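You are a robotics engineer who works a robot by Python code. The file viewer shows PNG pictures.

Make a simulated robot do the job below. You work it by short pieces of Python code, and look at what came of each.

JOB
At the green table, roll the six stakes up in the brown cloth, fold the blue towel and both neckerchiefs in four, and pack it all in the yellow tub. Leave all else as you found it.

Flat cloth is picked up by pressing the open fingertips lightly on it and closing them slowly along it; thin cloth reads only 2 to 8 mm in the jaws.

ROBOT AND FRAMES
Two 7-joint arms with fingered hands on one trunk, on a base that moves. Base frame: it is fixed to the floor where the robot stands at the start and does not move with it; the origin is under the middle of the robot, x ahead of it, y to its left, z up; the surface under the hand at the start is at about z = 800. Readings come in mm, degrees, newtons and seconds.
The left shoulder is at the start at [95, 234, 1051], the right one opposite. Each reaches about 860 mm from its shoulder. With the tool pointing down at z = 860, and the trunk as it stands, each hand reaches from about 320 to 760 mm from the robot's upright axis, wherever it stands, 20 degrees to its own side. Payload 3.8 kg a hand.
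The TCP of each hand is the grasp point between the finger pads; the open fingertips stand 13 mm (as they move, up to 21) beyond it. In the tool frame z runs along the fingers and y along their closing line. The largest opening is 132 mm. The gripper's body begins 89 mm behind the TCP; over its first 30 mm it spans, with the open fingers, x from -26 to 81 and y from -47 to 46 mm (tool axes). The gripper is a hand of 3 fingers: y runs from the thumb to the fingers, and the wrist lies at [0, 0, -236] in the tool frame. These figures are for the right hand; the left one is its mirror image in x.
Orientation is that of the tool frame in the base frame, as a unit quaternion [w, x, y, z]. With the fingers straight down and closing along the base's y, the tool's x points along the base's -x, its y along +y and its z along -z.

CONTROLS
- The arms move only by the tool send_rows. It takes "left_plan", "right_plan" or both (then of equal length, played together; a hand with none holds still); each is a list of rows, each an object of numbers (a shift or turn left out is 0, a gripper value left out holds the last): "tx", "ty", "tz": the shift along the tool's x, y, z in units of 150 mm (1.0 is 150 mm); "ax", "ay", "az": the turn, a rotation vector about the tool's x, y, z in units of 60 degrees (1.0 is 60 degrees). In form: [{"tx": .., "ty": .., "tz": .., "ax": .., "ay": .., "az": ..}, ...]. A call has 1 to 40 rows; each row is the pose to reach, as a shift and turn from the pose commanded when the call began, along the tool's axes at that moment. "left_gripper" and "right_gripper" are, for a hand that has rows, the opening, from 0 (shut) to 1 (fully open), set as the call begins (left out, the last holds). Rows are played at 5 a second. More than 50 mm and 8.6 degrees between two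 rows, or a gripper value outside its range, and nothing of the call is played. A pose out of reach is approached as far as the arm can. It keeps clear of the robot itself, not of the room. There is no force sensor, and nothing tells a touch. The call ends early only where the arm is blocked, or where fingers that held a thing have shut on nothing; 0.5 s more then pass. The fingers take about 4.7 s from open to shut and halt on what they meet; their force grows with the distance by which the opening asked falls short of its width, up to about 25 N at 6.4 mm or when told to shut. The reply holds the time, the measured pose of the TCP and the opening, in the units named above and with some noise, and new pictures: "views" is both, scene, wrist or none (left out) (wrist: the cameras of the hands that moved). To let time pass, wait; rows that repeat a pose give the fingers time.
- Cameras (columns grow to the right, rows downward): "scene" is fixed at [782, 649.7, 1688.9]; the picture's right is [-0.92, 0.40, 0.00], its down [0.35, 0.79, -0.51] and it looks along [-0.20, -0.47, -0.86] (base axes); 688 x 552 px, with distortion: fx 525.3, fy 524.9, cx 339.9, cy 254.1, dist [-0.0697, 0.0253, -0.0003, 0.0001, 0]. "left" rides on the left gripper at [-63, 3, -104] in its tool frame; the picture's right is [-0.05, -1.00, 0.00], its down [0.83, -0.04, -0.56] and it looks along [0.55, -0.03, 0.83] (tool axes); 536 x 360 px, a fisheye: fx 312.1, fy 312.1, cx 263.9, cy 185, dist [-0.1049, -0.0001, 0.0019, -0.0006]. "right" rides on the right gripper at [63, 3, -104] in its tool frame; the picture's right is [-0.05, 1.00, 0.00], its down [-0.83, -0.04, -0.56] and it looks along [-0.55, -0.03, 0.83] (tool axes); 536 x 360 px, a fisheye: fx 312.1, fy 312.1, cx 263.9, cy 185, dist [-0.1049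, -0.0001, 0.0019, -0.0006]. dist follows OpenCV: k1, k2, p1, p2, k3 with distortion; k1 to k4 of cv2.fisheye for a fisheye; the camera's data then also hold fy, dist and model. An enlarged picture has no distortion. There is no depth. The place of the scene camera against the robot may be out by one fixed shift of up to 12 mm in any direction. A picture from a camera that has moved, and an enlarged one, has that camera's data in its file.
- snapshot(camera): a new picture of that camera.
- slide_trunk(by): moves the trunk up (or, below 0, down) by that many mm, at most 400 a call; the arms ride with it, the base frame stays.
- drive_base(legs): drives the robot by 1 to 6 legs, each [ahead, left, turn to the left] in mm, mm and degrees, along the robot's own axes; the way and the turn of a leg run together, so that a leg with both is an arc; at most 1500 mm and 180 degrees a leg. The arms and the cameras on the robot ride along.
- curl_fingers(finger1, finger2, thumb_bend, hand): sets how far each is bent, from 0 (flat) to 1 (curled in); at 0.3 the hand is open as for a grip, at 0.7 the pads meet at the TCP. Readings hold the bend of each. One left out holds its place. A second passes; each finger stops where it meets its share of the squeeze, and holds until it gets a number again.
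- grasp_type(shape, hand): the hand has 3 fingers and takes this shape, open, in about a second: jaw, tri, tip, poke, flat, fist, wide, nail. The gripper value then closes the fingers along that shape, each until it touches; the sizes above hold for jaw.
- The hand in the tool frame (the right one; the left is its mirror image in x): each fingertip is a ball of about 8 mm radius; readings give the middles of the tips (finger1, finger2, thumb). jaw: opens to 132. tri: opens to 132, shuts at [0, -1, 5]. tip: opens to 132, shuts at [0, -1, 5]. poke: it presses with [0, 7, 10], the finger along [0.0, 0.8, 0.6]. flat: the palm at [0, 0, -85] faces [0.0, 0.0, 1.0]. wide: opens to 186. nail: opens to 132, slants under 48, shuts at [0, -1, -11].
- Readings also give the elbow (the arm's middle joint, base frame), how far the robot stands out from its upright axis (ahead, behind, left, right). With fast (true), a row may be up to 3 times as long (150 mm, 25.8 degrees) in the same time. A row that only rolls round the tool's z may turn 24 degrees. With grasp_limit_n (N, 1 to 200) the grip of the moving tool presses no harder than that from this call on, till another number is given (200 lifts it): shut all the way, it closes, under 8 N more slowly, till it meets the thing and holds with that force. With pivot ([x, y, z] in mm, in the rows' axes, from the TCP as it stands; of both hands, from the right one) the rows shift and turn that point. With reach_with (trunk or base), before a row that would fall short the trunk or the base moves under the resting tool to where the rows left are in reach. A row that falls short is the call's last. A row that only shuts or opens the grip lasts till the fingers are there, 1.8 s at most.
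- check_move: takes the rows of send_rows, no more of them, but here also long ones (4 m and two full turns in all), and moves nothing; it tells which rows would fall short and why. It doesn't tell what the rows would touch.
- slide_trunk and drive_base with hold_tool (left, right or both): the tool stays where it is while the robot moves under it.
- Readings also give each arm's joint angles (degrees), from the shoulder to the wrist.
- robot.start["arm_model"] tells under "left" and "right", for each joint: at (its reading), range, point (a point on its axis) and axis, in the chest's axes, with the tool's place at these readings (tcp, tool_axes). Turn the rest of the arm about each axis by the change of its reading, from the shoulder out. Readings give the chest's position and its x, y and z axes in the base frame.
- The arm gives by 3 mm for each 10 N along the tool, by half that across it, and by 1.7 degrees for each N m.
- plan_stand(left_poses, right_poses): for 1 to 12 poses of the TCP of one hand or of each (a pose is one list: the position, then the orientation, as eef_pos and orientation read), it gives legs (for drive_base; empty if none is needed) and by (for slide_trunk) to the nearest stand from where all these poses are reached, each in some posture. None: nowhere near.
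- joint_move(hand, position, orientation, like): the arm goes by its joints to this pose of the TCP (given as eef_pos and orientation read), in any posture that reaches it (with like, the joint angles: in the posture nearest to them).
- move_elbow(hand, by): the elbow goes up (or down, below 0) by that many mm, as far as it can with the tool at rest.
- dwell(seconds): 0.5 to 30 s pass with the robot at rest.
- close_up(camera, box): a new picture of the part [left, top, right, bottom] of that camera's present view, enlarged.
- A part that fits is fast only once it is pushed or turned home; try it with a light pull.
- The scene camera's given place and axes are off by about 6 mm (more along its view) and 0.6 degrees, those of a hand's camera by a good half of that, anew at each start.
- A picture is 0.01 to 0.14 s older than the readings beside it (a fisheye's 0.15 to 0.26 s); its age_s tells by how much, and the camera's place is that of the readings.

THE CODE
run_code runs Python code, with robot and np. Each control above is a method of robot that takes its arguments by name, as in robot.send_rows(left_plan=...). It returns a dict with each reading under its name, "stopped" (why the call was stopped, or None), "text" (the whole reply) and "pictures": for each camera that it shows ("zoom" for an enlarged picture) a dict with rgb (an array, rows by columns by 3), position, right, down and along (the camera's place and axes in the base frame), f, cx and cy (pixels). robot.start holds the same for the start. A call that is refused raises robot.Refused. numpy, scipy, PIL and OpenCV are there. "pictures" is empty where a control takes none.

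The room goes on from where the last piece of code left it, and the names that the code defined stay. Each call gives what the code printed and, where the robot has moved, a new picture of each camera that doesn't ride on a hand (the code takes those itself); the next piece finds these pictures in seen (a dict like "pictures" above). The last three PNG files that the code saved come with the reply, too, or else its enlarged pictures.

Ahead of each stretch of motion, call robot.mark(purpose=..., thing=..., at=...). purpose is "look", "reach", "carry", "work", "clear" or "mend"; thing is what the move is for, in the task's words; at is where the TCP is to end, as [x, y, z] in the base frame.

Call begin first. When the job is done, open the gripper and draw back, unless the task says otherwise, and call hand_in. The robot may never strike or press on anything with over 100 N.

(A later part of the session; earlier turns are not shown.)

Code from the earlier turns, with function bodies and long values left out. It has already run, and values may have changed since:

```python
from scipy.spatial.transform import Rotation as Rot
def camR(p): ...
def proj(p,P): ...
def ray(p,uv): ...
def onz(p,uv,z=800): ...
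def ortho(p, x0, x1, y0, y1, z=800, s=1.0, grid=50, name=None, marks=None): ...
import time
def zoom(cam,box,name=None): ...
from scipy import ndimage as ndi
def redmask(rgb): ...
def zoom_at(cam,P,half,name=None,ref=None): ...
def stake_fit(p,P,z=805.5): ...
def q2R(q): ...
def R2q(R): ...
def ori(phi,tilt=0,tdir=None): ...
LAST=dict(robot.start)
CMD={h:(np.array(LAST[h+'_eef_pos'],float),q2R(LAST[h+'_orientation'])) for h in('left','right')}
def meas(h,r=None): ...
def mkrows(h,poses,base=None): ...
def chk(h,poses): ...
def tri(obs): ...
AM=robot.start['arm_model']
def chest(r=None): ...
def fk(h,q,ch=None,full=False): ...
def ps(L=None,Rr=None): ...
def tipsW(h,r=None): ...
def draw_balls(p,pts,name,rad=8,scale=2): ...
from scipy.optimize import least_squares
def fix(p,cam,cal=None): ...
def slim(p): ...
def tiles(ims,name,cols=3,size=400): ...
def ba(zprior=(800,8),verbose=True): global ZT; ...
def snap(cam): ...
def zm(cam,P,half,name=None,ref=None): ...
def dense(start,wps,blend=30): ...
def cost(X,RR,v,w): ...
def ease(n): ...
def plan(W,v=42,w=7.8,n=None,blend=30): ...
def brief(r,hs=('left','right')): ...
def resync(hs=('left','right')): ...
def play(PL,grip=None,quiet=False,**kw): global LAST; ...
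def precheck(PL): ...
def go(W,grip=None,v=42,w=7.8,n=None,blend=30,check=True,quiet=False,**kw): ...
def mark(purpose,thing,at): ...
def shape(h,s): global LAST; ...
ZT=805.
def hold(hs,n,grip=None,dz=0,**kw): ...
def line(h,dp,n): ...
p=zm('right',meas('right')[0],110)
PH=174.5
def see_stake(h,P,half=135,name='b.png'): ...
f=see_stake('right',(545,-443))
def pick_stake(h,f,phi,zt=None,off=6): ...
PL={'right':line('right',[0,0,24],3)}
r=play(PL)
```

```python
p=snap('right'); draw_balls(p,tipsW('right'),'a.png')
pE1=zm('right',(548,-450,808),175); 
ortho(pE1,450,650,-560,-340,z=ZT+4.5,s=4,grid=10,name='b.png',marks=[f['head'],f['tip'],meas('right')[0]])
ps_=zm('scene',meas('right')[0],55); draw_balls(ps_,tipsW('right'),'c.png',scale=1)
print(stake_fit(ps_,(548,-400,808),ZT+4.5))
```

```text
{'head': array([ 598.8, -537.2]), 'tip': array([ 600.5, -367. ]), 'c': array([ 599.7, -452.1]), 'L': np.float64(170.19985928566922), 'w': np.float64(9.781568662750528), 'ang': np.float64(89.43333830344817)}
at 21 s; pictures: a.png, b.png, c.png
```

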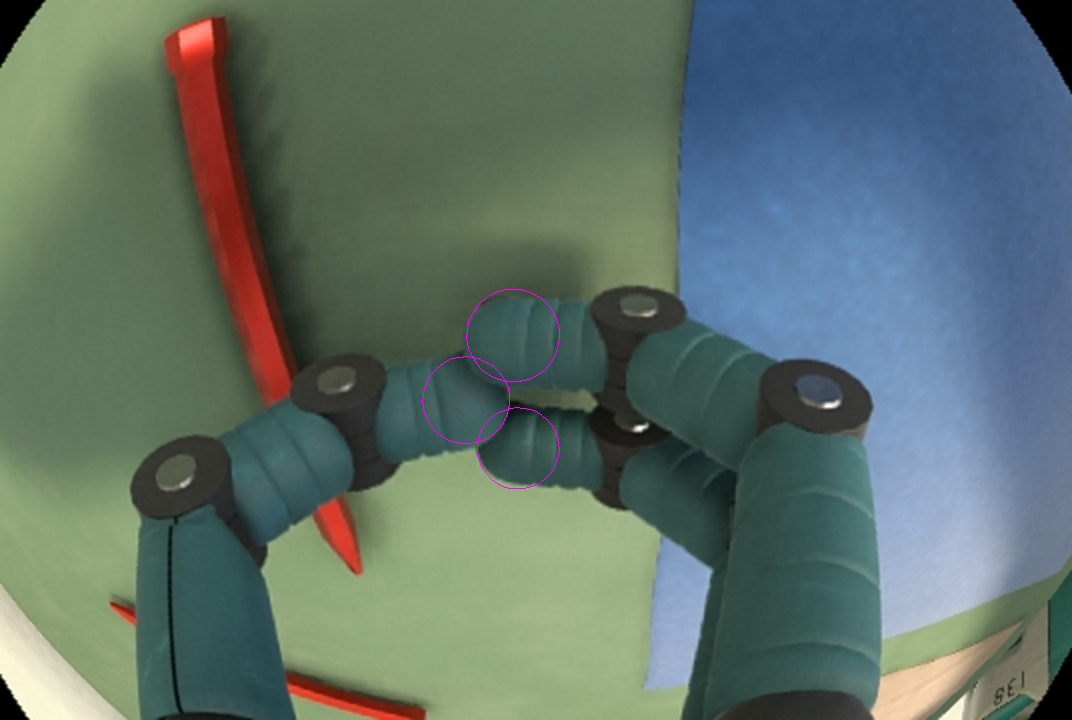

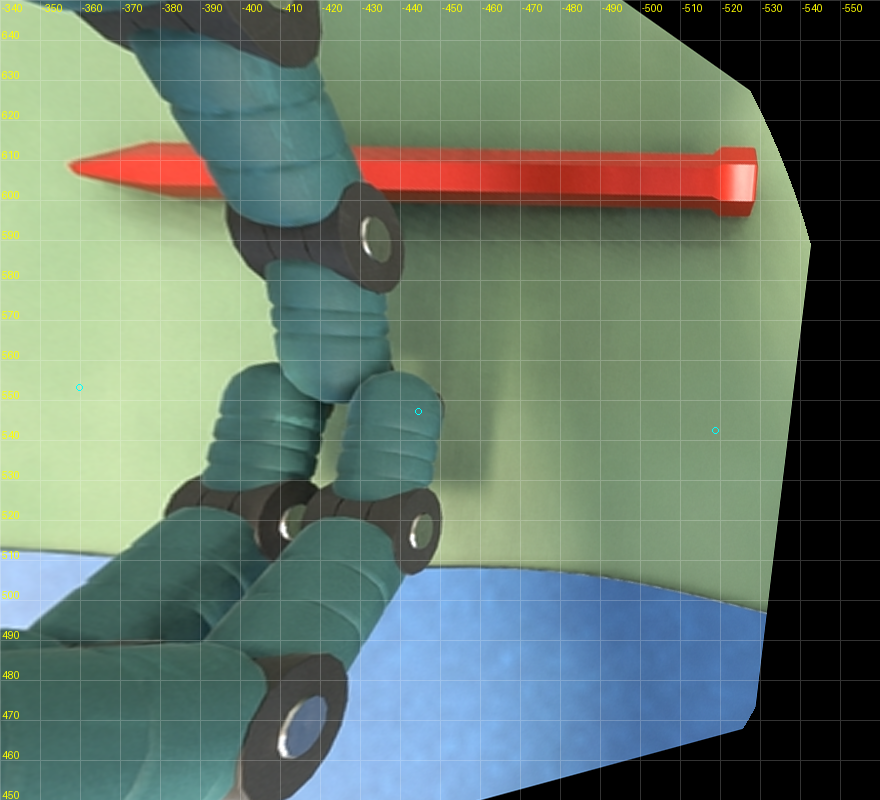

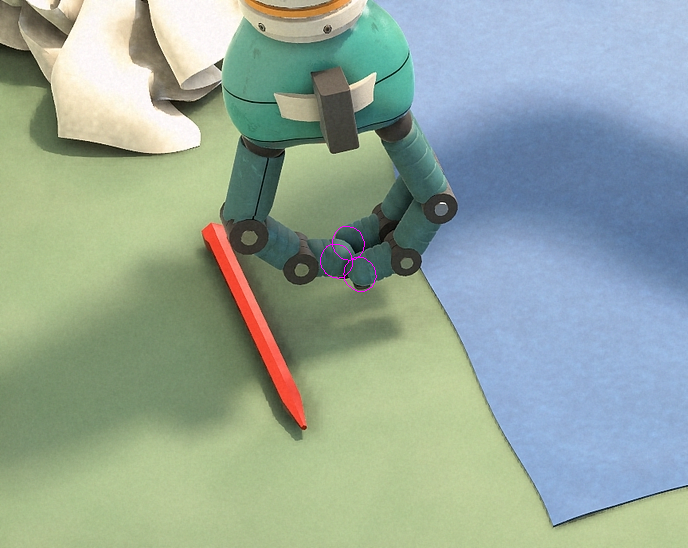

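```python
r1=robot.snapshot(camera='right'); print(r1['text'][:300]); p1=fix(r1['pictures']['right'],'right')
time.sleep(1.0)
r2=robot.snapshot(camera='right'); print(r2['text'][:300]); p2=fix(r2['pictures']['right'],'right')
print(p['position'],p1['position'],p2['position'],pE1['position'],p1['age_s'],p2['age_s'])
print(np.abs(p['rgb'].astype(float)-p2['rgb']).mean(),np.abs(p1['rgb'].astype(float)-p2['rgb']).mean())
ortho(p2,450,650,-560,-340,z=ZT+4.5,s=4,grid=10,name='a.png')
pE2=zm('right',(600,-450,808),150)
ortho(pE2,450,650,-560,-340,z=ZT+4.5,s=4,grid=10,name='b.png')
ortho(zm('scene',(560,-450,805),50),450,650,-560,-340,z=ZT+4.5,s=4,grid=10,name='c.png')
```

```text
taken
taken
[ 533.7 -510.5  929.4] [ 533.7 -510.5  929.4] [ 533.7 -510.5  929.4] [ 533.7 -510.5  929.4] 0.225 0.225
12.524607863460476 10.356792426755113
at 21 s; pictures: a.png, b.png, c.png
```

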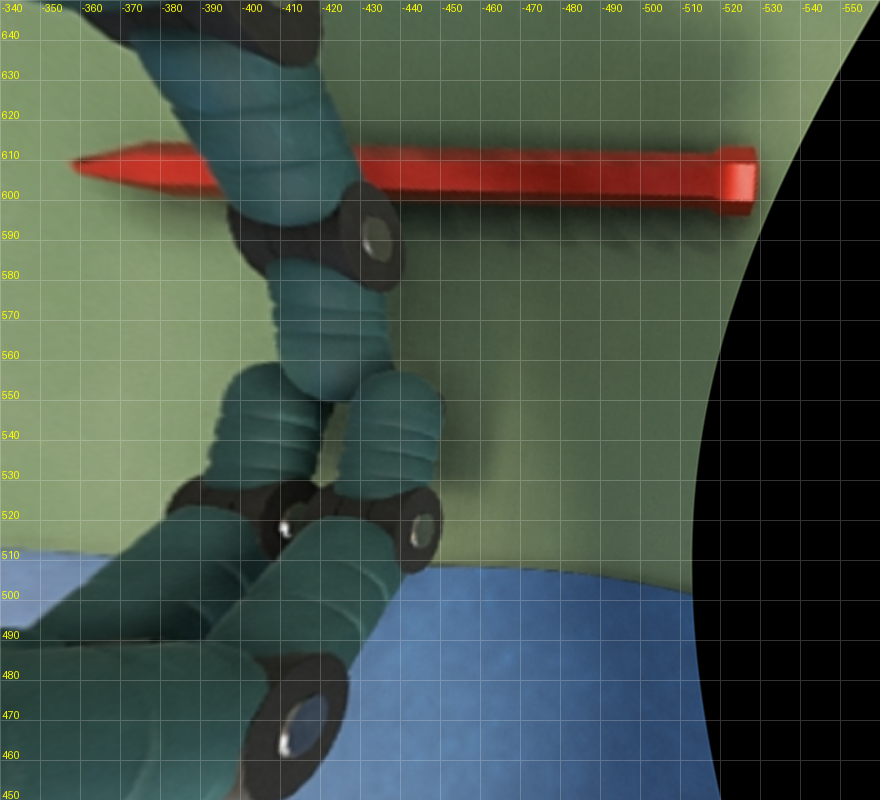

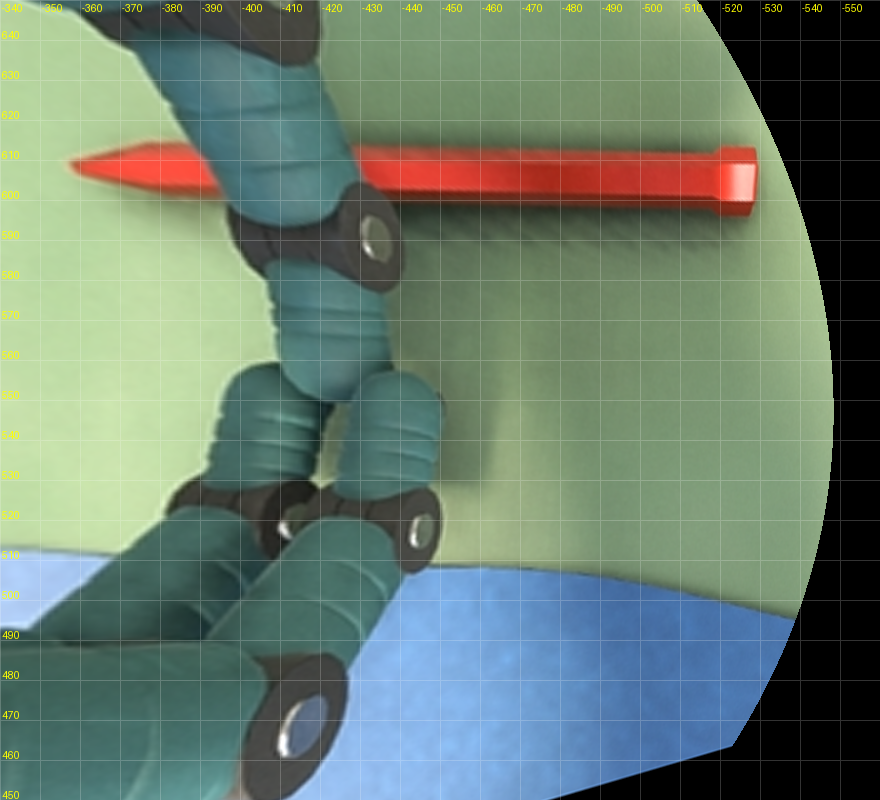

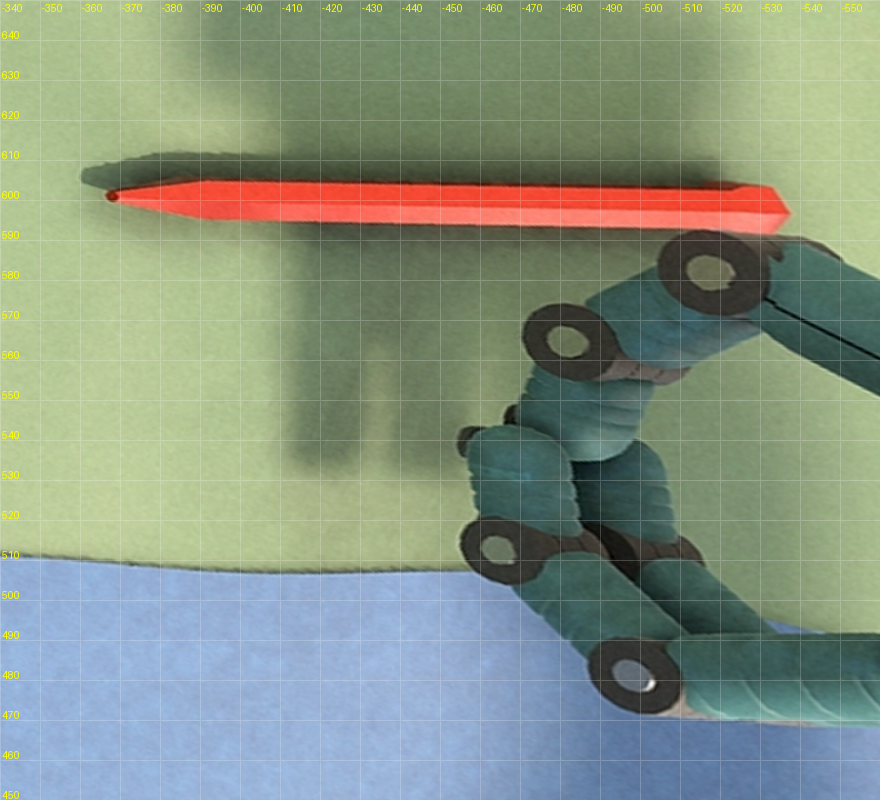

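```python
def settle(t=0.5):
    global LAST
    LAST=robot.dwell(seconds=t); return LAST
settle(); brief(LAST,['right'])
pE2=zm('right',(600,-450,808),150)
ortho(pE2,450,650,-560,-340,z=ZT+4.5,s=4,grid=10,name='b.png')
```

```text
right: pos [ 546.9 -444.9  825.5] err [-0.4  0.5 -0.5] rot_err 0.3 w 0.0 bend [0.76, 0.76, 0.87] tips [[12.7, 3.2, -10.8], [-12.7, 2.6, -10.9], [0.0, -6.2, -11.8]] q [103.1, 90.2, -76.2, 84.6, 100.0, -83.5, -157.4]
at 21 s; pictures: scene, b.png
```

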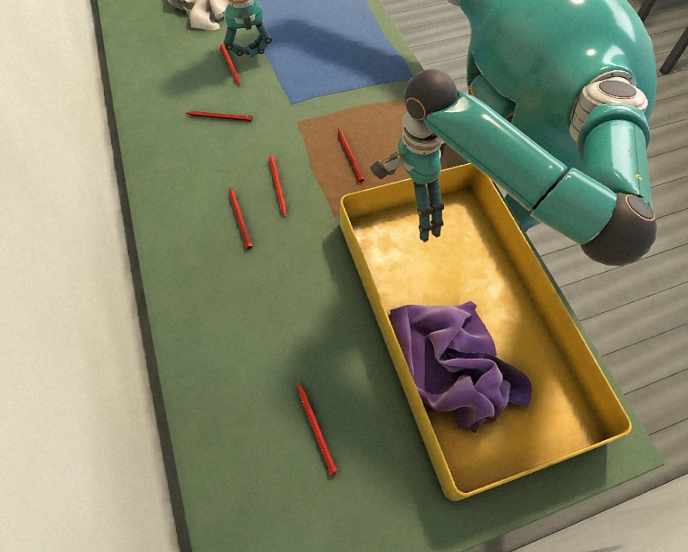

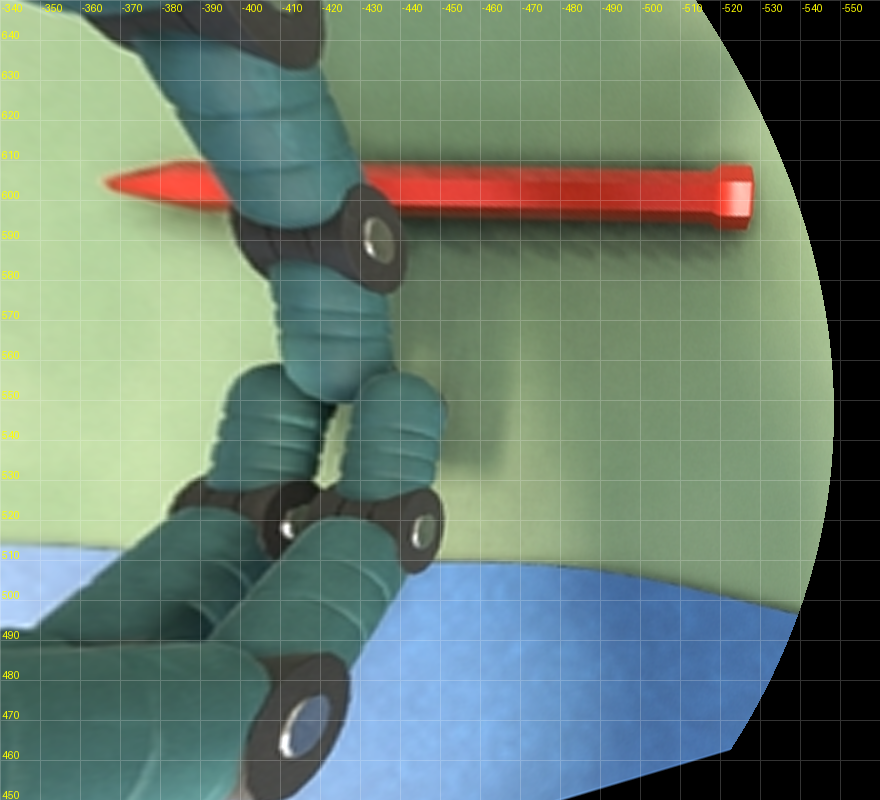

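```python
mark('mend','stake',[602,-453,801])
r=go({'right':[((580,-450,835),ori(178)),((602.3,-453,830),ori(178.8))]},grip={'right':22},v=14)
r=go({'right':[((602.3,-453,803),ori(178.8))]},v=14)
settle(); pa=zm('right',meas('right')[0],90); draw_balls(pa,tipsW('right'),'a.png',scale=1); za_=meas('right')[0][2]
r=play({'right':line('right',[0,0,-3],1)})
settle(); brief(LAST,['right']); pb=zm('right',meas('right')[0],90); draw_balls(pb,tipsW('right'),'b.png',scale=1)
def dz_img(pa,pb,z,mask=None):
    """how much lower the camera truly got between two pictures, from the table texture"""
    c=(onz(pa,[(pa['rgb'].shape[1]/2,pa['rgb'].shape[0]/2)],z)[0])
    def o(p):
        I=np.asarray(ortho(p,c[0]-35,c[0]+35,c[1]-35,c[1]+35,z=z,s=6,grid=0)).astype(np.float32); return I
    A=o(pa); best=[]
    g=(A[...,1]>A[...,0]*1.05)&(A[...,1]>A[...,2]*1.25); g=ndi.binary_erosion(g,iterations=12)
    def hp(I): x=I[...,1]; return ndi.gaussian_filter(x,1.5)-ndi.gaussian_filter(x,7)
    a=hp(A)
    for d in np.arange(-1,5.1,0.5):
        q=dict(pb); q['position']=pb['position']+[0,0,d]; b=hp(o(q))
        m=max(np.corrcoef(a[g],np.roll(b,(i,j),(0,1))[g])[0,1] for i in range(-4,5,2) for j in range(-2,3,2))
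        best.append((float(d),round(float(m),2)))
    return best
print(dz_img(pa,pb,ZT))
```

```text
right: pos [ 602.1 -452.5  829.6] err [-0.2  0.5 -0.4] rot_err 0.4 w 20.7 bend [0.69, 0.69, 0.52] tips [[12.0, 18.2, -10.7], [-11.8, 19.4, -12.0], [-0.1, -20.2, -11.8]] q [105.2, 79.8, -75.0, 66.2, 98.0, -87.2, -167.7]
right: pos [ 602.3 -452.9  802.2] err [ 0.   0.1 -0.8] rot_err 0.4 w 20.7 bend [0.69, 0.69, 0.52] tips [[12.0, 18.2, -10.7], [-11.8, 19.4, -12.0], [-0.1, -20.2, -11.8]] q [102.2, 79.0, -74.9, 66.3, 97.6, -84.2, -167.6]
right: pos [ 602.3 -452.8  799.9] err [ 0.   0.2 -0.1] rot_err 0.4 w 20.9 bend [0.69, 0.69, 0.52] tips [[12.0, 18.2, -10.7], [-11.8, 19.4, -12.0], [-0.1, -20.2, -11.8]] q [101.9, 78.9, -74.9, 66.3, 97.5, -83.9, -167.6]
right: pos [ 602.3 -452.8  799.9] err [ 0.   0.2 -0.1] rot_err 0.4 w 20.9 bend [0.69, 0.69, 0.52] tips [[12.0, 18.2, -10.7], [-11.8, 19.4, -12.0], [-0.1, -20.2, -11.8]] q [101.9, 78.9, -74.9, 66.2, 97.5, -83.9, -167.6]
[(-1.0, 0.77), (-0.5, 0.82), (0.0, 0.84), (0.5, 0.86), (1.0, 0.87), (1.5, 0.86), (2.0, 0.83), (2.5, 0.82), (3.0, 0.78), (3.5, 0.73), (4.0, 0.68), (4.5, 0.64), (5.0, 0.58)]
at 25 s; pictures: scene, a.png, b.png
```

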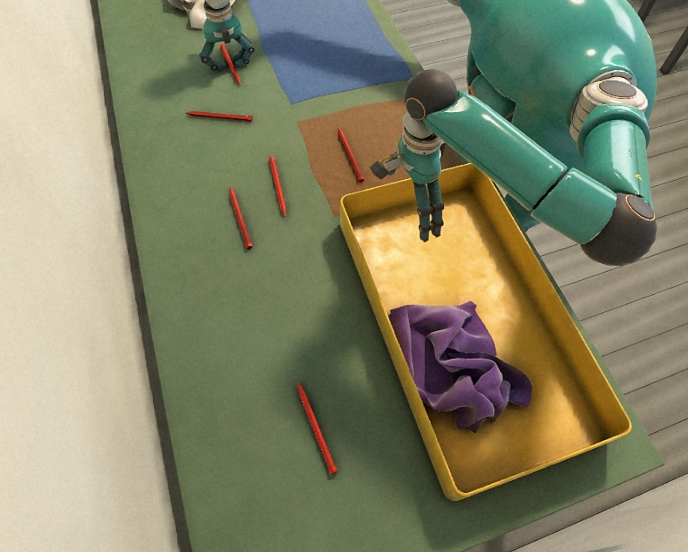

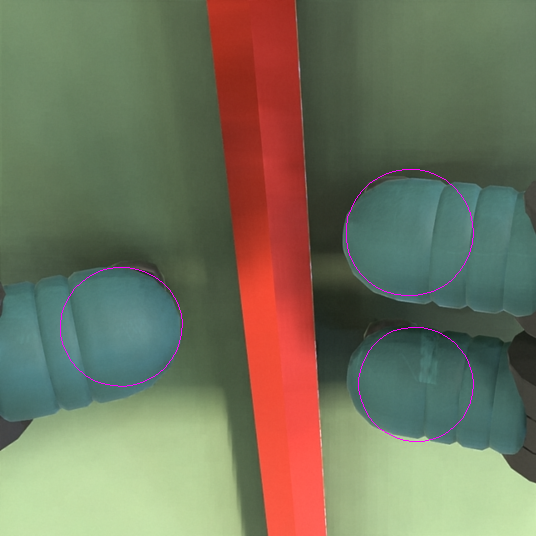

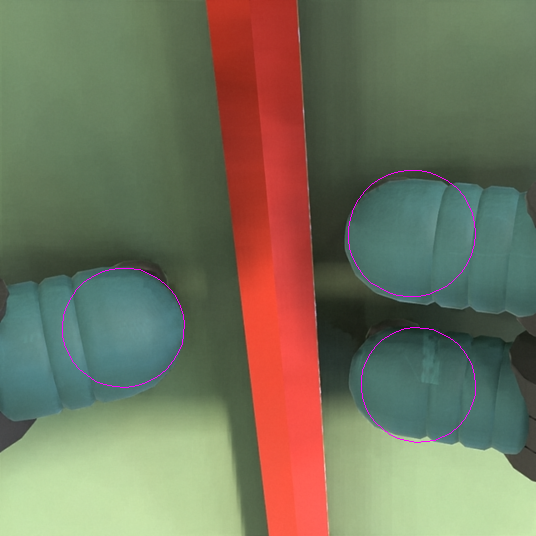

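```python
r=hold(['right'],3,{'right':0},dz=-0.5,grasp_limit_n=5)
assert 5<r['right_width']<12
mark('carry','stake',[438,-61,814])
r=go({'right':[((602.3,-453,845),ori(178.8)),((438,-61,855),ori(PH)),((438,-61,816),ori(PH))]},v=36,blend=22)
settle()
p=zm('right',meas('right')[0],130); draw_balls(p,tipsW('right'),'a.png',scale=1)
zm('scene',meas('right')[0],55,'b.png')
```

```text
right: pos [ 602.  -452.6  799.6] err [-0.3  0.4  0.1] rot_err 0.4 w 11.3 bend [0.72, 0.72, 0.56] tips [[12.3, 12.9, -10.7], [-11.2, 13.2, -11.5], [-0.2, -15.3, -12.1]] q [101.9, 78.9, -74.9, 66.4, 97.5, -83.9, -167.5]
right: pos [438.  -60.3 816.3] err [0.  0.7 0.3] rot_err 0.4 w 11.2 bend [0.73, 0.73, 0.56] tips [[11.2, 12.1, -10.5], [-11.7, 12.7, -11.7], [0.2, -13.3, -13.1]] q [114.0, 52.8, -76.5, 114.6, 92.4, -86.2, -87.6]
at 31 s; pictures: scene, a.png, b.png
```

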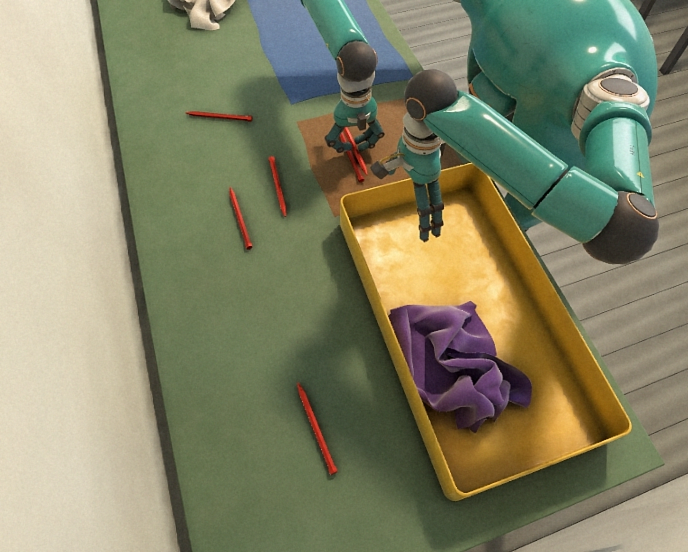

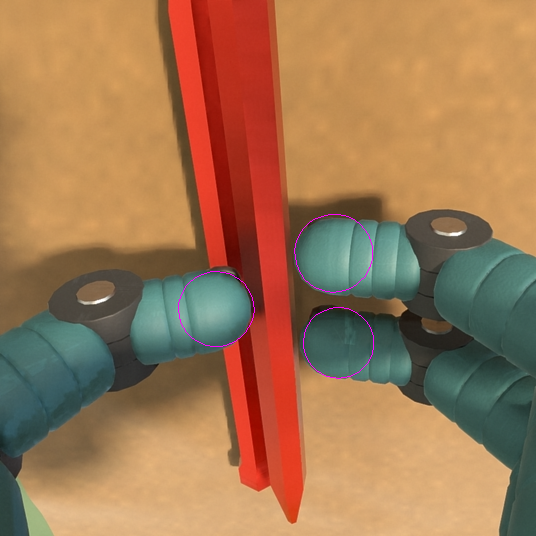

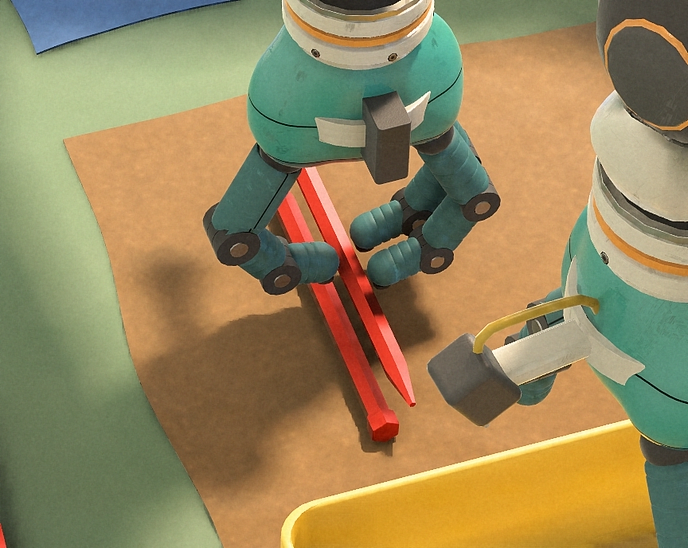

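```python
r=play({'right':line('right',[0,0,-3],1)},quiet=True)
mark('clear','stake',[438,-61,850])
r=hold(['right'],2,{'right':22},quiet=True)
mark('reach','stake',[624,-45,800])
r=go({'right':[((438,-61,855),ori(PH)),((624,-45,865),ori(170)),((624,-45,850),ori(170))]})
settle()
f=see_stake('right',(624,-39))
p=zm('scene',(440,-55,806),60); ortho(p,380,520,-170,60,z=ZT+6,s=4,grid=10,name='c.png')
```

```text
right: pos [623.6 -44.9 850.3] err [-0.4  0.1  0.3] rot_err 0.1 w 21.1 bend [0.69, 0.69, 0.52] tips [[12.0, 19.0, -11.1], [-11.5, 19.1, -11.1], [0.1, -20.1, -12.4]] q [119.3, 36.1, -75.4, 61.5, 93.5, -91.8, -118.4]
{'head': array([ 614.1, -115.8]), 'tip': array([642.5,  42.3]), 'c': array([628.3, -36.7]), 'L': np.float64(160.579681370124), 'w': np.float64(9.96837945141095), 'ang': np.float64(79.82583953799909)}
at 35 s; pictures: scene, b.png, c.png
```

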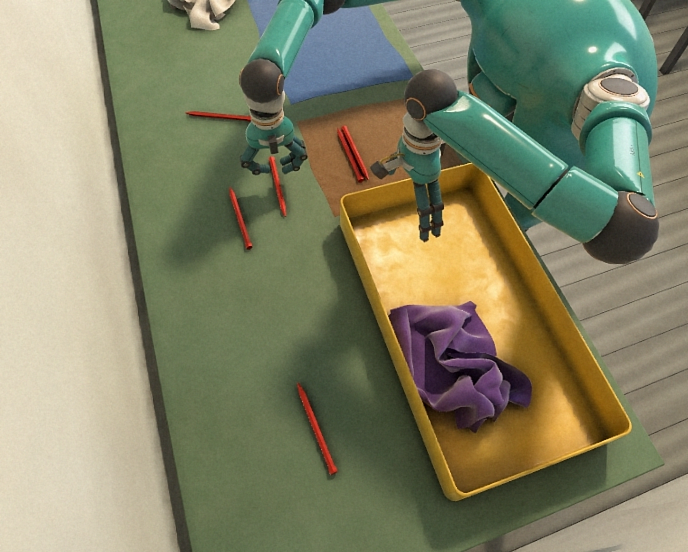

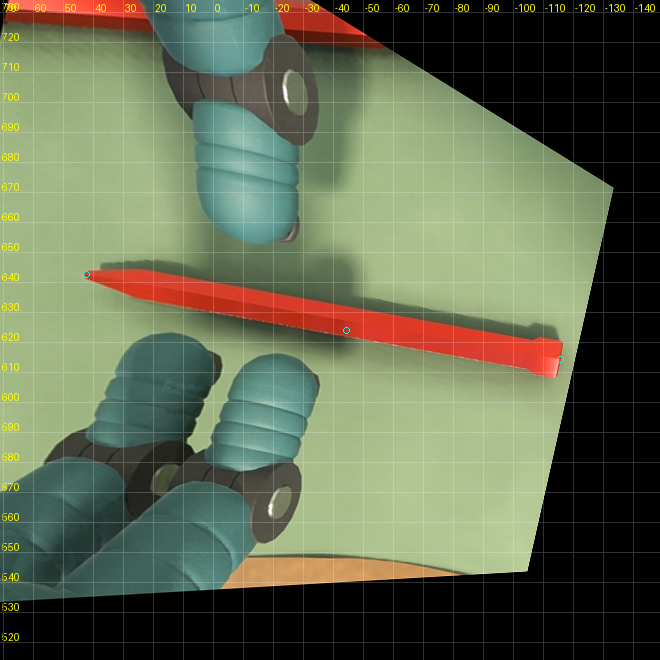

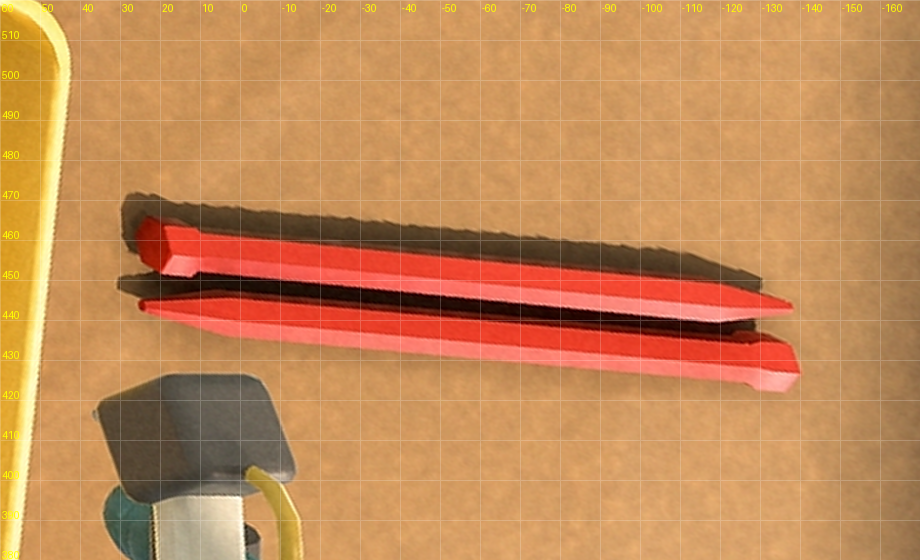

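```python
def pick_stake(h,f,phi,z=799.3,off=6):
    a=f['head']-f['tip']; a/=np.linalg.norm(a); g=f['c']+a*off
    z0=CMD[h][0][2]
    go({h:[((g[0],g[1],z+(z0-z)*0.55),ori(phi)),((g[0],g[1],z),ori(phi))]},v=22,quiet=True)
    r=hold([h],3,{h:0},grasp_limit_n=5)
    assert 5<r[h+'_width']<13
    return g
g=pick_stake('right',f,169.8)
mark('carry','stake',[424.5,-60,813])
r=go({'right':[((g[0],g[1],848),ori(170)),((424.5,-60,850),ori(PH)),((424.5,-60,813.5),ori(PH))]},v=34,blend=22)
assert 5<r['right_width']<13
mark('clear','stake',[424.5,-60,850])
r=hold(['right'],2,{'right':22},quiet=True)
mark('reach','stake',[675,-286,800])
r=go({'right':[((424.5,-60,858),ori(PH-8)),((665,-280,868),ori(62)),((674,-286,850),ori(58.7))]},w=8.3)
settle()
f=see_stake('right',(679,-289),half=170)
p=zm('scene',(440,-55,806),60); ortho(p,380,520,-170,60,z=ZT+6,s=4,grid=10,name='c.png')
```

```text
right: pos [627.  -42.  799.3] err [-0.3  0.6  0. ] rot_err 0.3 w 11.9 bend [0.72, 0.73, 0.56] tips [[12.2, 12.1, -10.6], [-12.1, 13.1, -10.5], [-0.5, -15.7, -13.1]] q [116.6, 34.5, -78.7, 60.4, 92.8, -86.6, -118.9]
right: pos [423.9 -59.5 813.5] err [-0.6  0.5  0. ] rot_err 0.3 w 7.2 bend [0.73, 0.73, 0.57] tips [[12.1, 10.7, -10.1], [-12.1, 10.7, -10.6], [0.3, -14.0, -11.6]] q [114.4, 53.1, -76.9, 117.5, 92.3, -85.8, -84.7]
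right: pos [ 673.6 -285.6  849.4] err [-0.4  0.4 -0.6] rot_err 0.4 w 20.3 bend [0.69, 0.69, 0.52] tips [[11.7, 18.9, -10.7], [-11.8, 18.5, -10.3], [-0.6, -20.5, -12.3]] q [116.0, 56.2, -79.4, 52.2, 97.3, -90.5, -36.7]
{'head': array([ 613.1, -246.9]), 'tip': array([ 749.6, -331.5]), 'c': array([ 681.4, -289.2]), 'L': np.float64(160.57115647278883), 'w': np.float64(9.981798869544242), 'ang': np.float64(-31.759151314856247)}
at 45 s; pictures: scene, b.png, c.png
```

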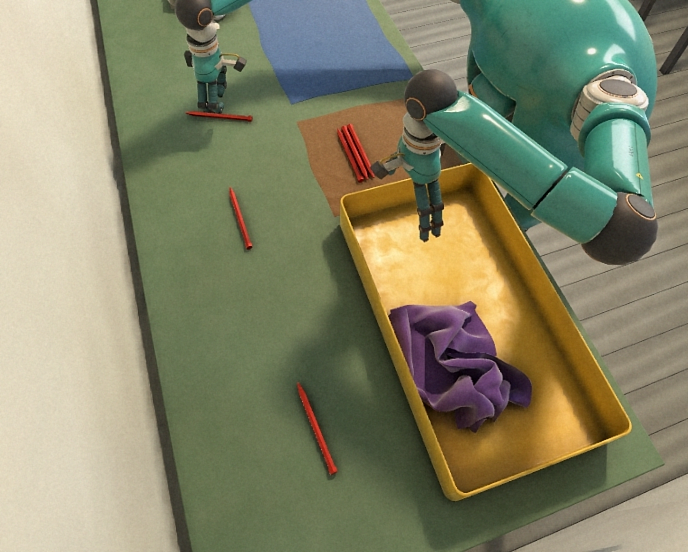

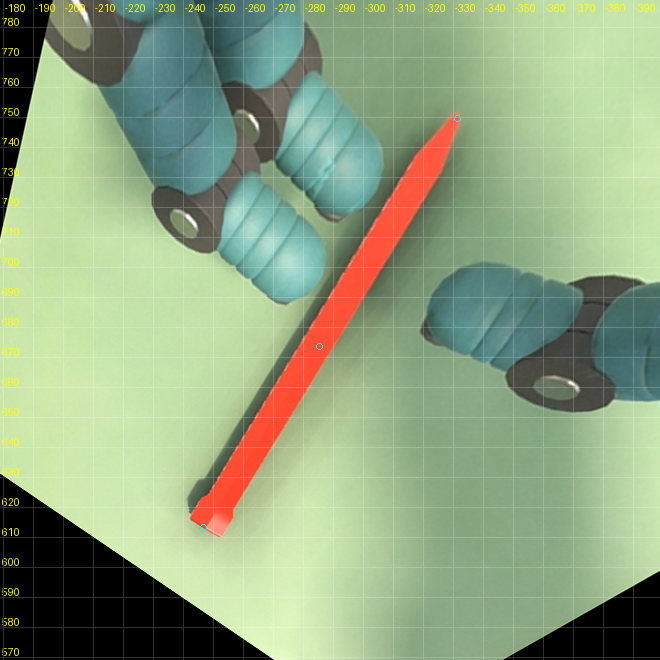

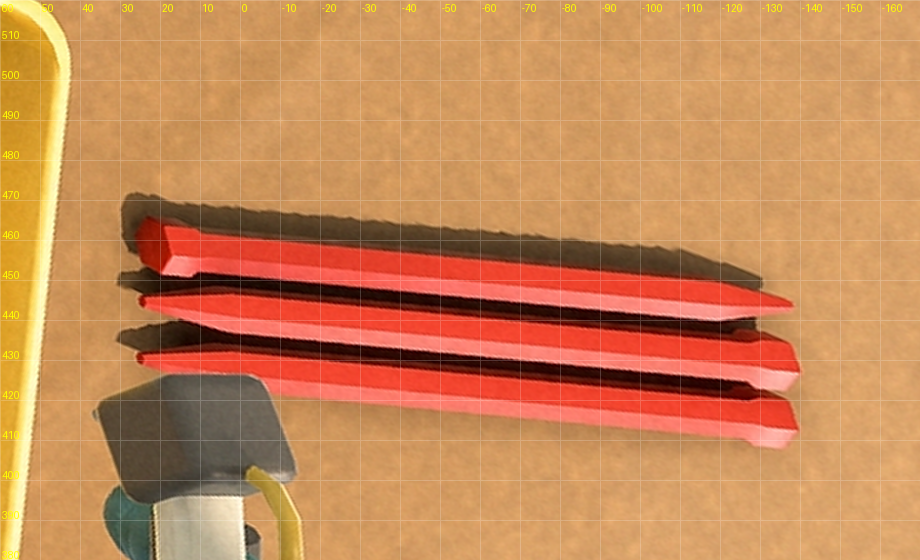

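```python
g=pick_stake('right',f,58.3)
mark('carry','stake',[444,-61,814])
r=go({'right':[((g[0],g[1],846),ori(59)),((444,-61,852),ori(PH)),((444,-61,814.5),ori(PH))]},v=34,w=8.3,blend=22)
assert 5<r['right_width']<13
mark('clear','stake',[450,-230,880])
r=hold(['right'],2,{'right':22},quiet=True)
r=go({'right':[((444,-61,860),ori(PH)),((450,-230,880),ori(PH))]})
p=zm('scene',(440,-55,806),60); ortho(p,380,520,-170,60,z=ZT+6,s=4,grid=10,name='c.png')
print(ps([((726,10,800),ori(177)),((743,458,800),ori(179)),((431,-50,815),ori(175))]))
print(ps([((743,458,800),ori(179)),((431,-50,815),ori(175))],[((726,10,800),ori(177)),((431,-50,815),ori(175))]))
```

```text
right: pos [ 676.  -284.8  799.6] err [-0.3  1.2  0.3] rot_err 0.4 w 10.8 bend [0.73, 0.73, 0.56] tips [[13.2, 12.0, -11.5], [-11.6, 12.0, -10.9], [0.2, -14.8, -11.7]] q [111.2, 54.5, -78.9, 51.6, 95.6, -86.0, -36.9]
right: pos [443.4 -59.9 815.3] err [-0.6  1.1  0.8] rot_err 0.4 w 7.7 bend [0.73, 0.73, 0.57] tips [[12.0, 11.0, -11.0], [-12.1, 10.9, -11.1], [-0.2, -12.5, -11.9]] q [114.8, 52.9, -77.1, 113.8, 92.5, -85.7, -88.0]
right: pos [ 449.2 -229.   879.9] err [-0.8  1.  -0.1] rot_err 0.3 w 20.9 bend [0.69, 0.69, 0.52] tips [[11.6, 18.2, -10.7], [-11.4, 19.8, -10.5], [0.5, -20.3, -11.6]] q [113.2, 83.1, -70.8, 120.3, 102.3, -89.9, -111.0]
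([[150.0, 0.0, 0.0], [0.0, 0.0, -15.0]], 100.0)
(None, None)
at 55 s; pictures: scene, c.png
```

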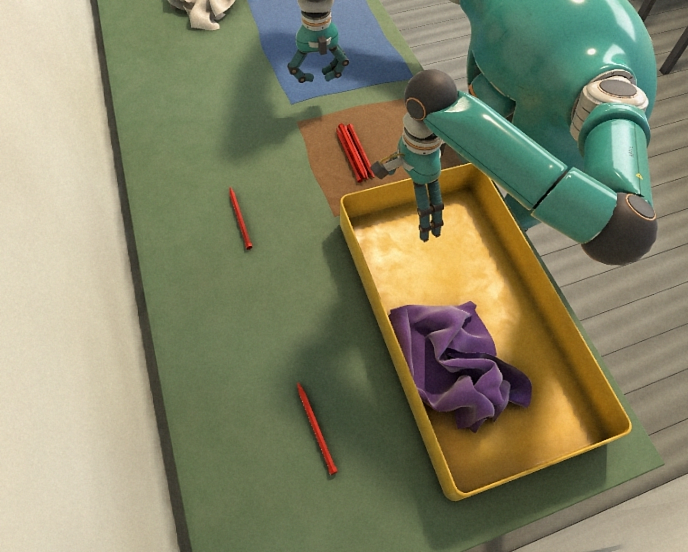

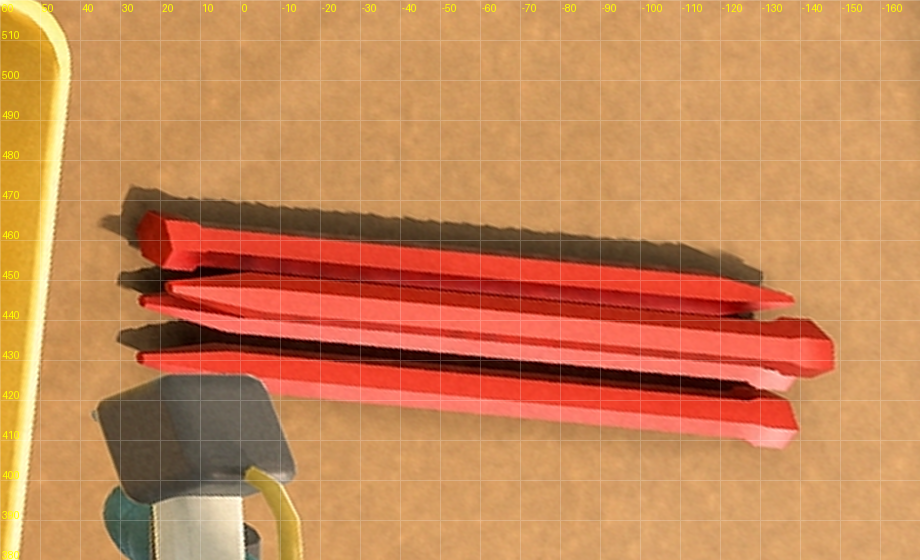

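```python
mark('reach','stake',[743,458,800])
LAST=robot.slide_trunk(by=100); resync(); print(LAST['text'])
def ik(h,p,R,q0,ch=None,elbow_w=0.0):
    lo=np.array(AM[h]['range'])[:,0]+2; hi=np.array(AM[h]['range'])[:,1]-2
    Rm=R.as_matrix(); q0=np.clip(np.array(q0,float),lo+.1,hi-.1)
    def res(q):
        pp,RR=fk(h,q,ch); return np.r_[pp-p,np.degrees(Rot.from_matrix(RR.T@Rm).as_rotvec())*3,(q-q0)*0.01]
    s=least_squares(res,q0,bounds=(lo,hi)); return s.x,np.linalg.norm(s.fun[:6])
def chest_at(x,y,hd,r=None):
    r=r or LAST; cp,cR=chest(r); x0,y0,h0=r['robot x, y, heading']
    Rz=Rot.from_euler('z',hd-h0,degrees=True).as_matrix()
    return Rz@(cp-[x0,y0,0])+[x,y,0],Rz@cR
for st in [(100,0,-4.4),(120,0,-4.4),(150,0,-4.4),(100,0,-15),(120,0,-15),(150,0,-15),(120,50,-10),(100,50,-20)]:
    ch=chest_at(*st); out=[]
    for P,ph in [((726,10,800),177),((726,10,850),177),((743,458,800),179),((743,458,850),179),((431,-50,815),174.5)]:
        q,e=ik('left',np.array(P,float),ori(ph),[110,60,-70,70,-90,90,-100],ch); out.append((round(e,1),int(q[3]),int(q[6])))
    print(st,out)
```

```text
clock: 57.1
left_eef_pos: [451.9, 194.8, 1052.1]
left_orientation: [-0.004, 0.002, 1.0, -0.003]
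left_width: 131.9
left_shape: jaw
left_bend: [0.3, 0.3, 0.3]
left_fingertips: [[-12.5, 73.5, 4.6], [11.9, 73.2, 5.1], [-0.1, -74.8, 4.2]]
left_joint angles: [95.4, 65.3, -50.3, 106.6, -79.0, 107.6, -25.1]
left_elbow: [308.2, 439.0, 1193.1]
right_eef_pos: [450.0, -229.4, 978.3]
right_orientation: [0.002, -0.671, 0.741, 0.002]
right_width: 20.9
right_shape: nail
right_bend: [0.69, 0.69, 0.52]
right_fingertips: [[11.6, 18.2, -10.7], [-11.4, 19.8, -10.5], [0.5, -20.3, -11.6]]
right_joint angles: [81.8, 68.8, -47.3, 111.6, 93.1, -102.3, -113.5]
right_elbow: [282.0, -470.1, 1149.1]
trunk travel left (down, up): [-444.0, 38.0]
robot x, y, heading: [1.1, 2.3, 0.1]
stands out: [540.0, 280.0, 510.0, 540.0]
chest position: [13.6, 0.3, 1148.1]
chest axes: [[0.9585, 0.0, -0.285], [0.0, 1.0, -0.0001], [0.285, 0.0001, 0.9585]]
(100, 0, -4.4) [(np.float64(0.0), 38, 39), (np.float64(0.0), 44, 41), (np.float64(0.5), 11, -17), (np.float64(0.0), 27, -8), (np.float64(0.0), 112, 88)]
(120, 0, -4.4) [(np.float64(0.0), 50, 45), (np.float64(0.0), 54, 47), (np.float64(0.0), 38, -3), (np.float64(0.0), 43, 0), (np.float64(0.0), 115, 92)]
(150, 0, -4.4) [(np.float64(0.0), 62, 53), (np.float64(0.0), 66, 55), (np.float64(0.0), 54, 3), (np.float64(0.0), 58, 5), (np.float64(0.0), 119, 98)]
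(100, 0, -15) [(np.float64(0.0), 62, 51), (np.float64(0.0), 65, 53), (np.float64(0.0), 46, -2), (np.float64(0.0), 50, 0), (np.float64(0.0), 120, 97)]
(120, 0, -15) [(np.float64(0.0), 69, 56), (np.float64(0.0), 72, 57), (np.float64(0.0), 55, 1), (np.float64(0.0), 59, 2), (np.float64(0.0), 123, 101)]
(150, 0, -15) [(np.float64(0.0), 78, 62), (np.float64(0.0), 81, 63), (np.float64(0.0), 67, 5), (np.float64(0.0), 70, 6), (np.float64(0.0), 127, 107)]
(120, 50, -10) [(np.float64(0.0), 51, 51), (np.float64(0.0), 55, 53), (np.float64(0.0), 58, 10), (np.float64(0.0), 61, 11), (np.float64(0.0), 110, 96)]
(100, 50, -20) [(np.float64(0.0), 62, 56), (np.float64(0.0), 66, 57), (np.float64(0.0), 62, 7), (np.float64(0.0), 65, 9), (np.float64(0.0), 116, 100)]
at 57 s; pictures: scene
```

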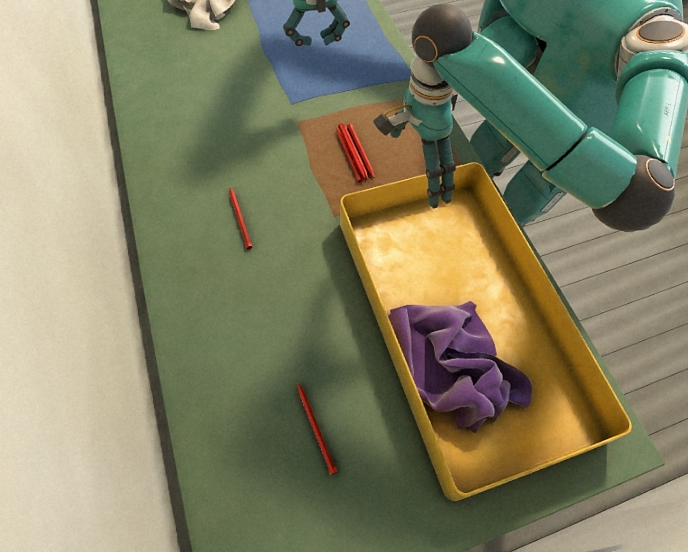

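```python
def drive(legs,**kw):
    global LAST
    LAST=robot.drive_base(legs=legs,**kw); resync(); print('base',LAST['robot x, y, heading'],LAST['stopped'],LAST['clock']); brief(LAST)
drive([[120,10,-10]])
shape('left','nail')
r=go({'left':[((720,430,960),ori(165)),((743,458,850),ori(179.2))]},grip={'left':22},w=7)
settle()
f=see_stake('left',(743,452),half=150)
draw_balls(zm('left',meas('left')[0],110),tipsW('left'),'a.png',scale=1)
```

```text
base [121.6, 2.1, -10.1] None 59.0
left: pos [ 598.6  112.1 1053.6] err [0. 0. 0.] rot_err 0.0 w 131.9 bend [0.3, 0.3, 0.3] tips [[-12.5, 73.5, 4.6], [11.9, 73.2, 5.1], [-0.1, -74.8, 4.2]] q [95.5, 65.3, -50.3, 106.6, -79.0, 107.6, -25.1]
right: pos [ 522.6 -305.3  980.1] err [0. 0. 0.] rot_err 0.0 w 20.9 bend [0.69, 0.69, 0.52] tips [[11.6, 18.2, -10.7], [-11.4, 19.8, -10.5], [0.5, -20.3, -11.6]] q [82.0, 68.9, -47.3, 111.7, 93.1, -102.3, -113.4]
left: pos [ 599.4  112.1 1053.3] err [ 0.8  0.  -0.3] rot_err 0.0 w 131.9 bend [0.3, 0.3, 0.3] tips [[-12.5, 73.5, 4.6], [11.9, 73.2, 5.1], [-0.1, -74.8, 4.2]] q [95.6, 65.4, -50.3, 106.6, -79.0, 107.6, -25.1]
left: pos [743.7 457.5 848.8] err [ 0.7 -0.5 -1.2] rot_err 0.2 w 20.7 bend [0.69, 0.69, 0.52] tips [[-12.0, 18.7, -10.8], [12.4, 19.2, -11.3], [-0.3, -20.2, -11.7]] q [75.4, 76.4, -67.1, 53.9, -83.4, 79.4, 3.4]
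{'head': array([746.2, 534.7]), 'tip': array([743.4, 379.8]), 'c': array([744.8, 457.2]), 'L': np.float64(154.85896650938125), 'w': np.float64(9.56685774643394), 'ang': np.float64(-91.03099203332194)}
at 64 s; pictures: scene, b.png, a.png
```

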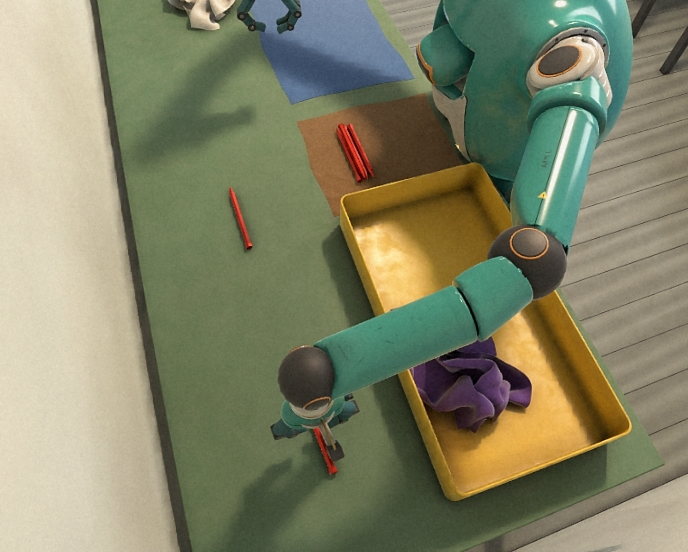

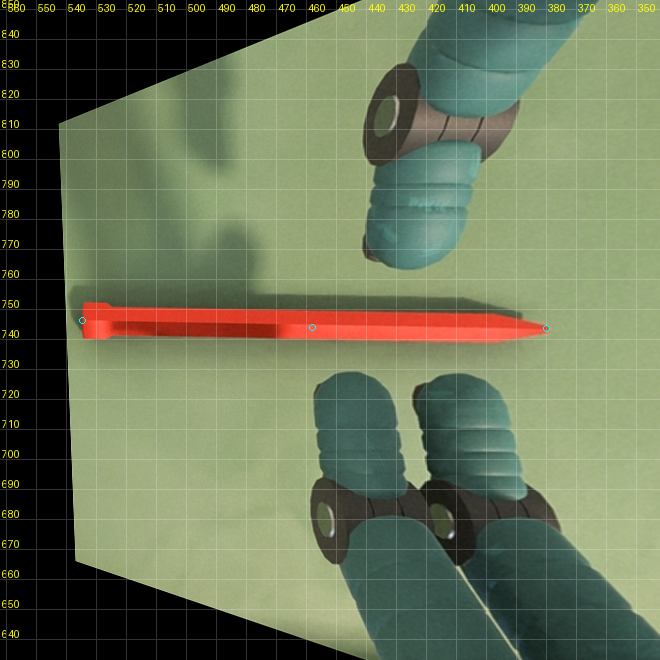

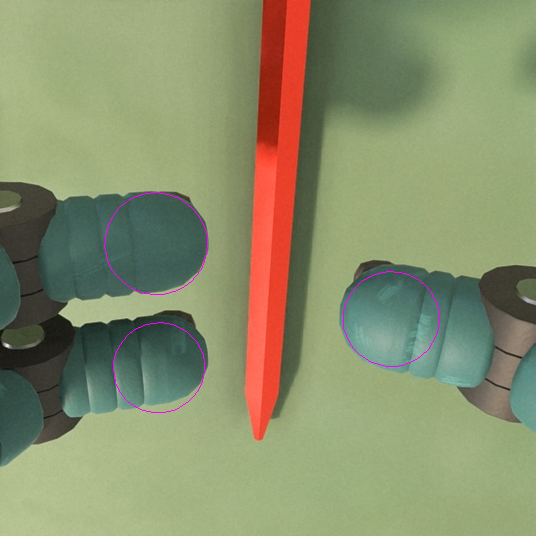

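```python
f=stake_fit(zm('left',(743,452,805),150),(743,452,805),804.2); print(f)
g=pick_stake('left',f,179,z=793.3)
mark('carry','stake',[431,-50,812])
r=go({'left':[((g[0],g[1],850),ori(179)),((700,60,865),ori(PH)),((590,-55,865),ori(PH)),((431,-52,860),ori(PH))]},v=42,blend=40)
assert 5<r['left_width']<13
settle()
p=zm('left',meas('left')[0]-[0,0,20],150); draw_balls(p,tipsW('left'),'a.png',scale=1)
ortho(p,380,520,-170,60,z=ZT+6,s=4,grid=10,name='b.png')
zm('scene',meas('left')[0],70,'c.png')
```

```text
{'head': array([746.4, 535.3]), 'tip': array([743.5, 374.3]), 'c': array([744.9, 454.8]), 'L': np.float64(161.05252031161436), 'w': np.float64(9.897828819410794), 'ang': np.float64(-91.02575425524637)}
left: pos [745.  460.9 793.6] err [-0.1  0.1  0.3] rot_err 0.3 w 11.9 bend [0.72, 0.72, 0.56] tips [[-11.8, 12.5, -11.8], [12.4, 13.2, -11.3], [0.0, -14.8, -13.5]] q [71.5, 71.3, -67.5, 47.8, -83.6, 74.2, 0.4]
left: pos [431.1 -52.  859.8] err [ 0.1  0.  -0.2] rot_err 0.4 w 7.4 bend [0.73, 0.73, 0.58] tips [[-11.8, 10.6, -11.5], [12.5, 10.5, -10.8], [0.1, -13.0, -11.4]] q [90.2, 34.3, -73.6, 122.1, -101.4, 91.5, 110.4]
at 72 s; pictures: scene, a.png, b.png, c.png
```

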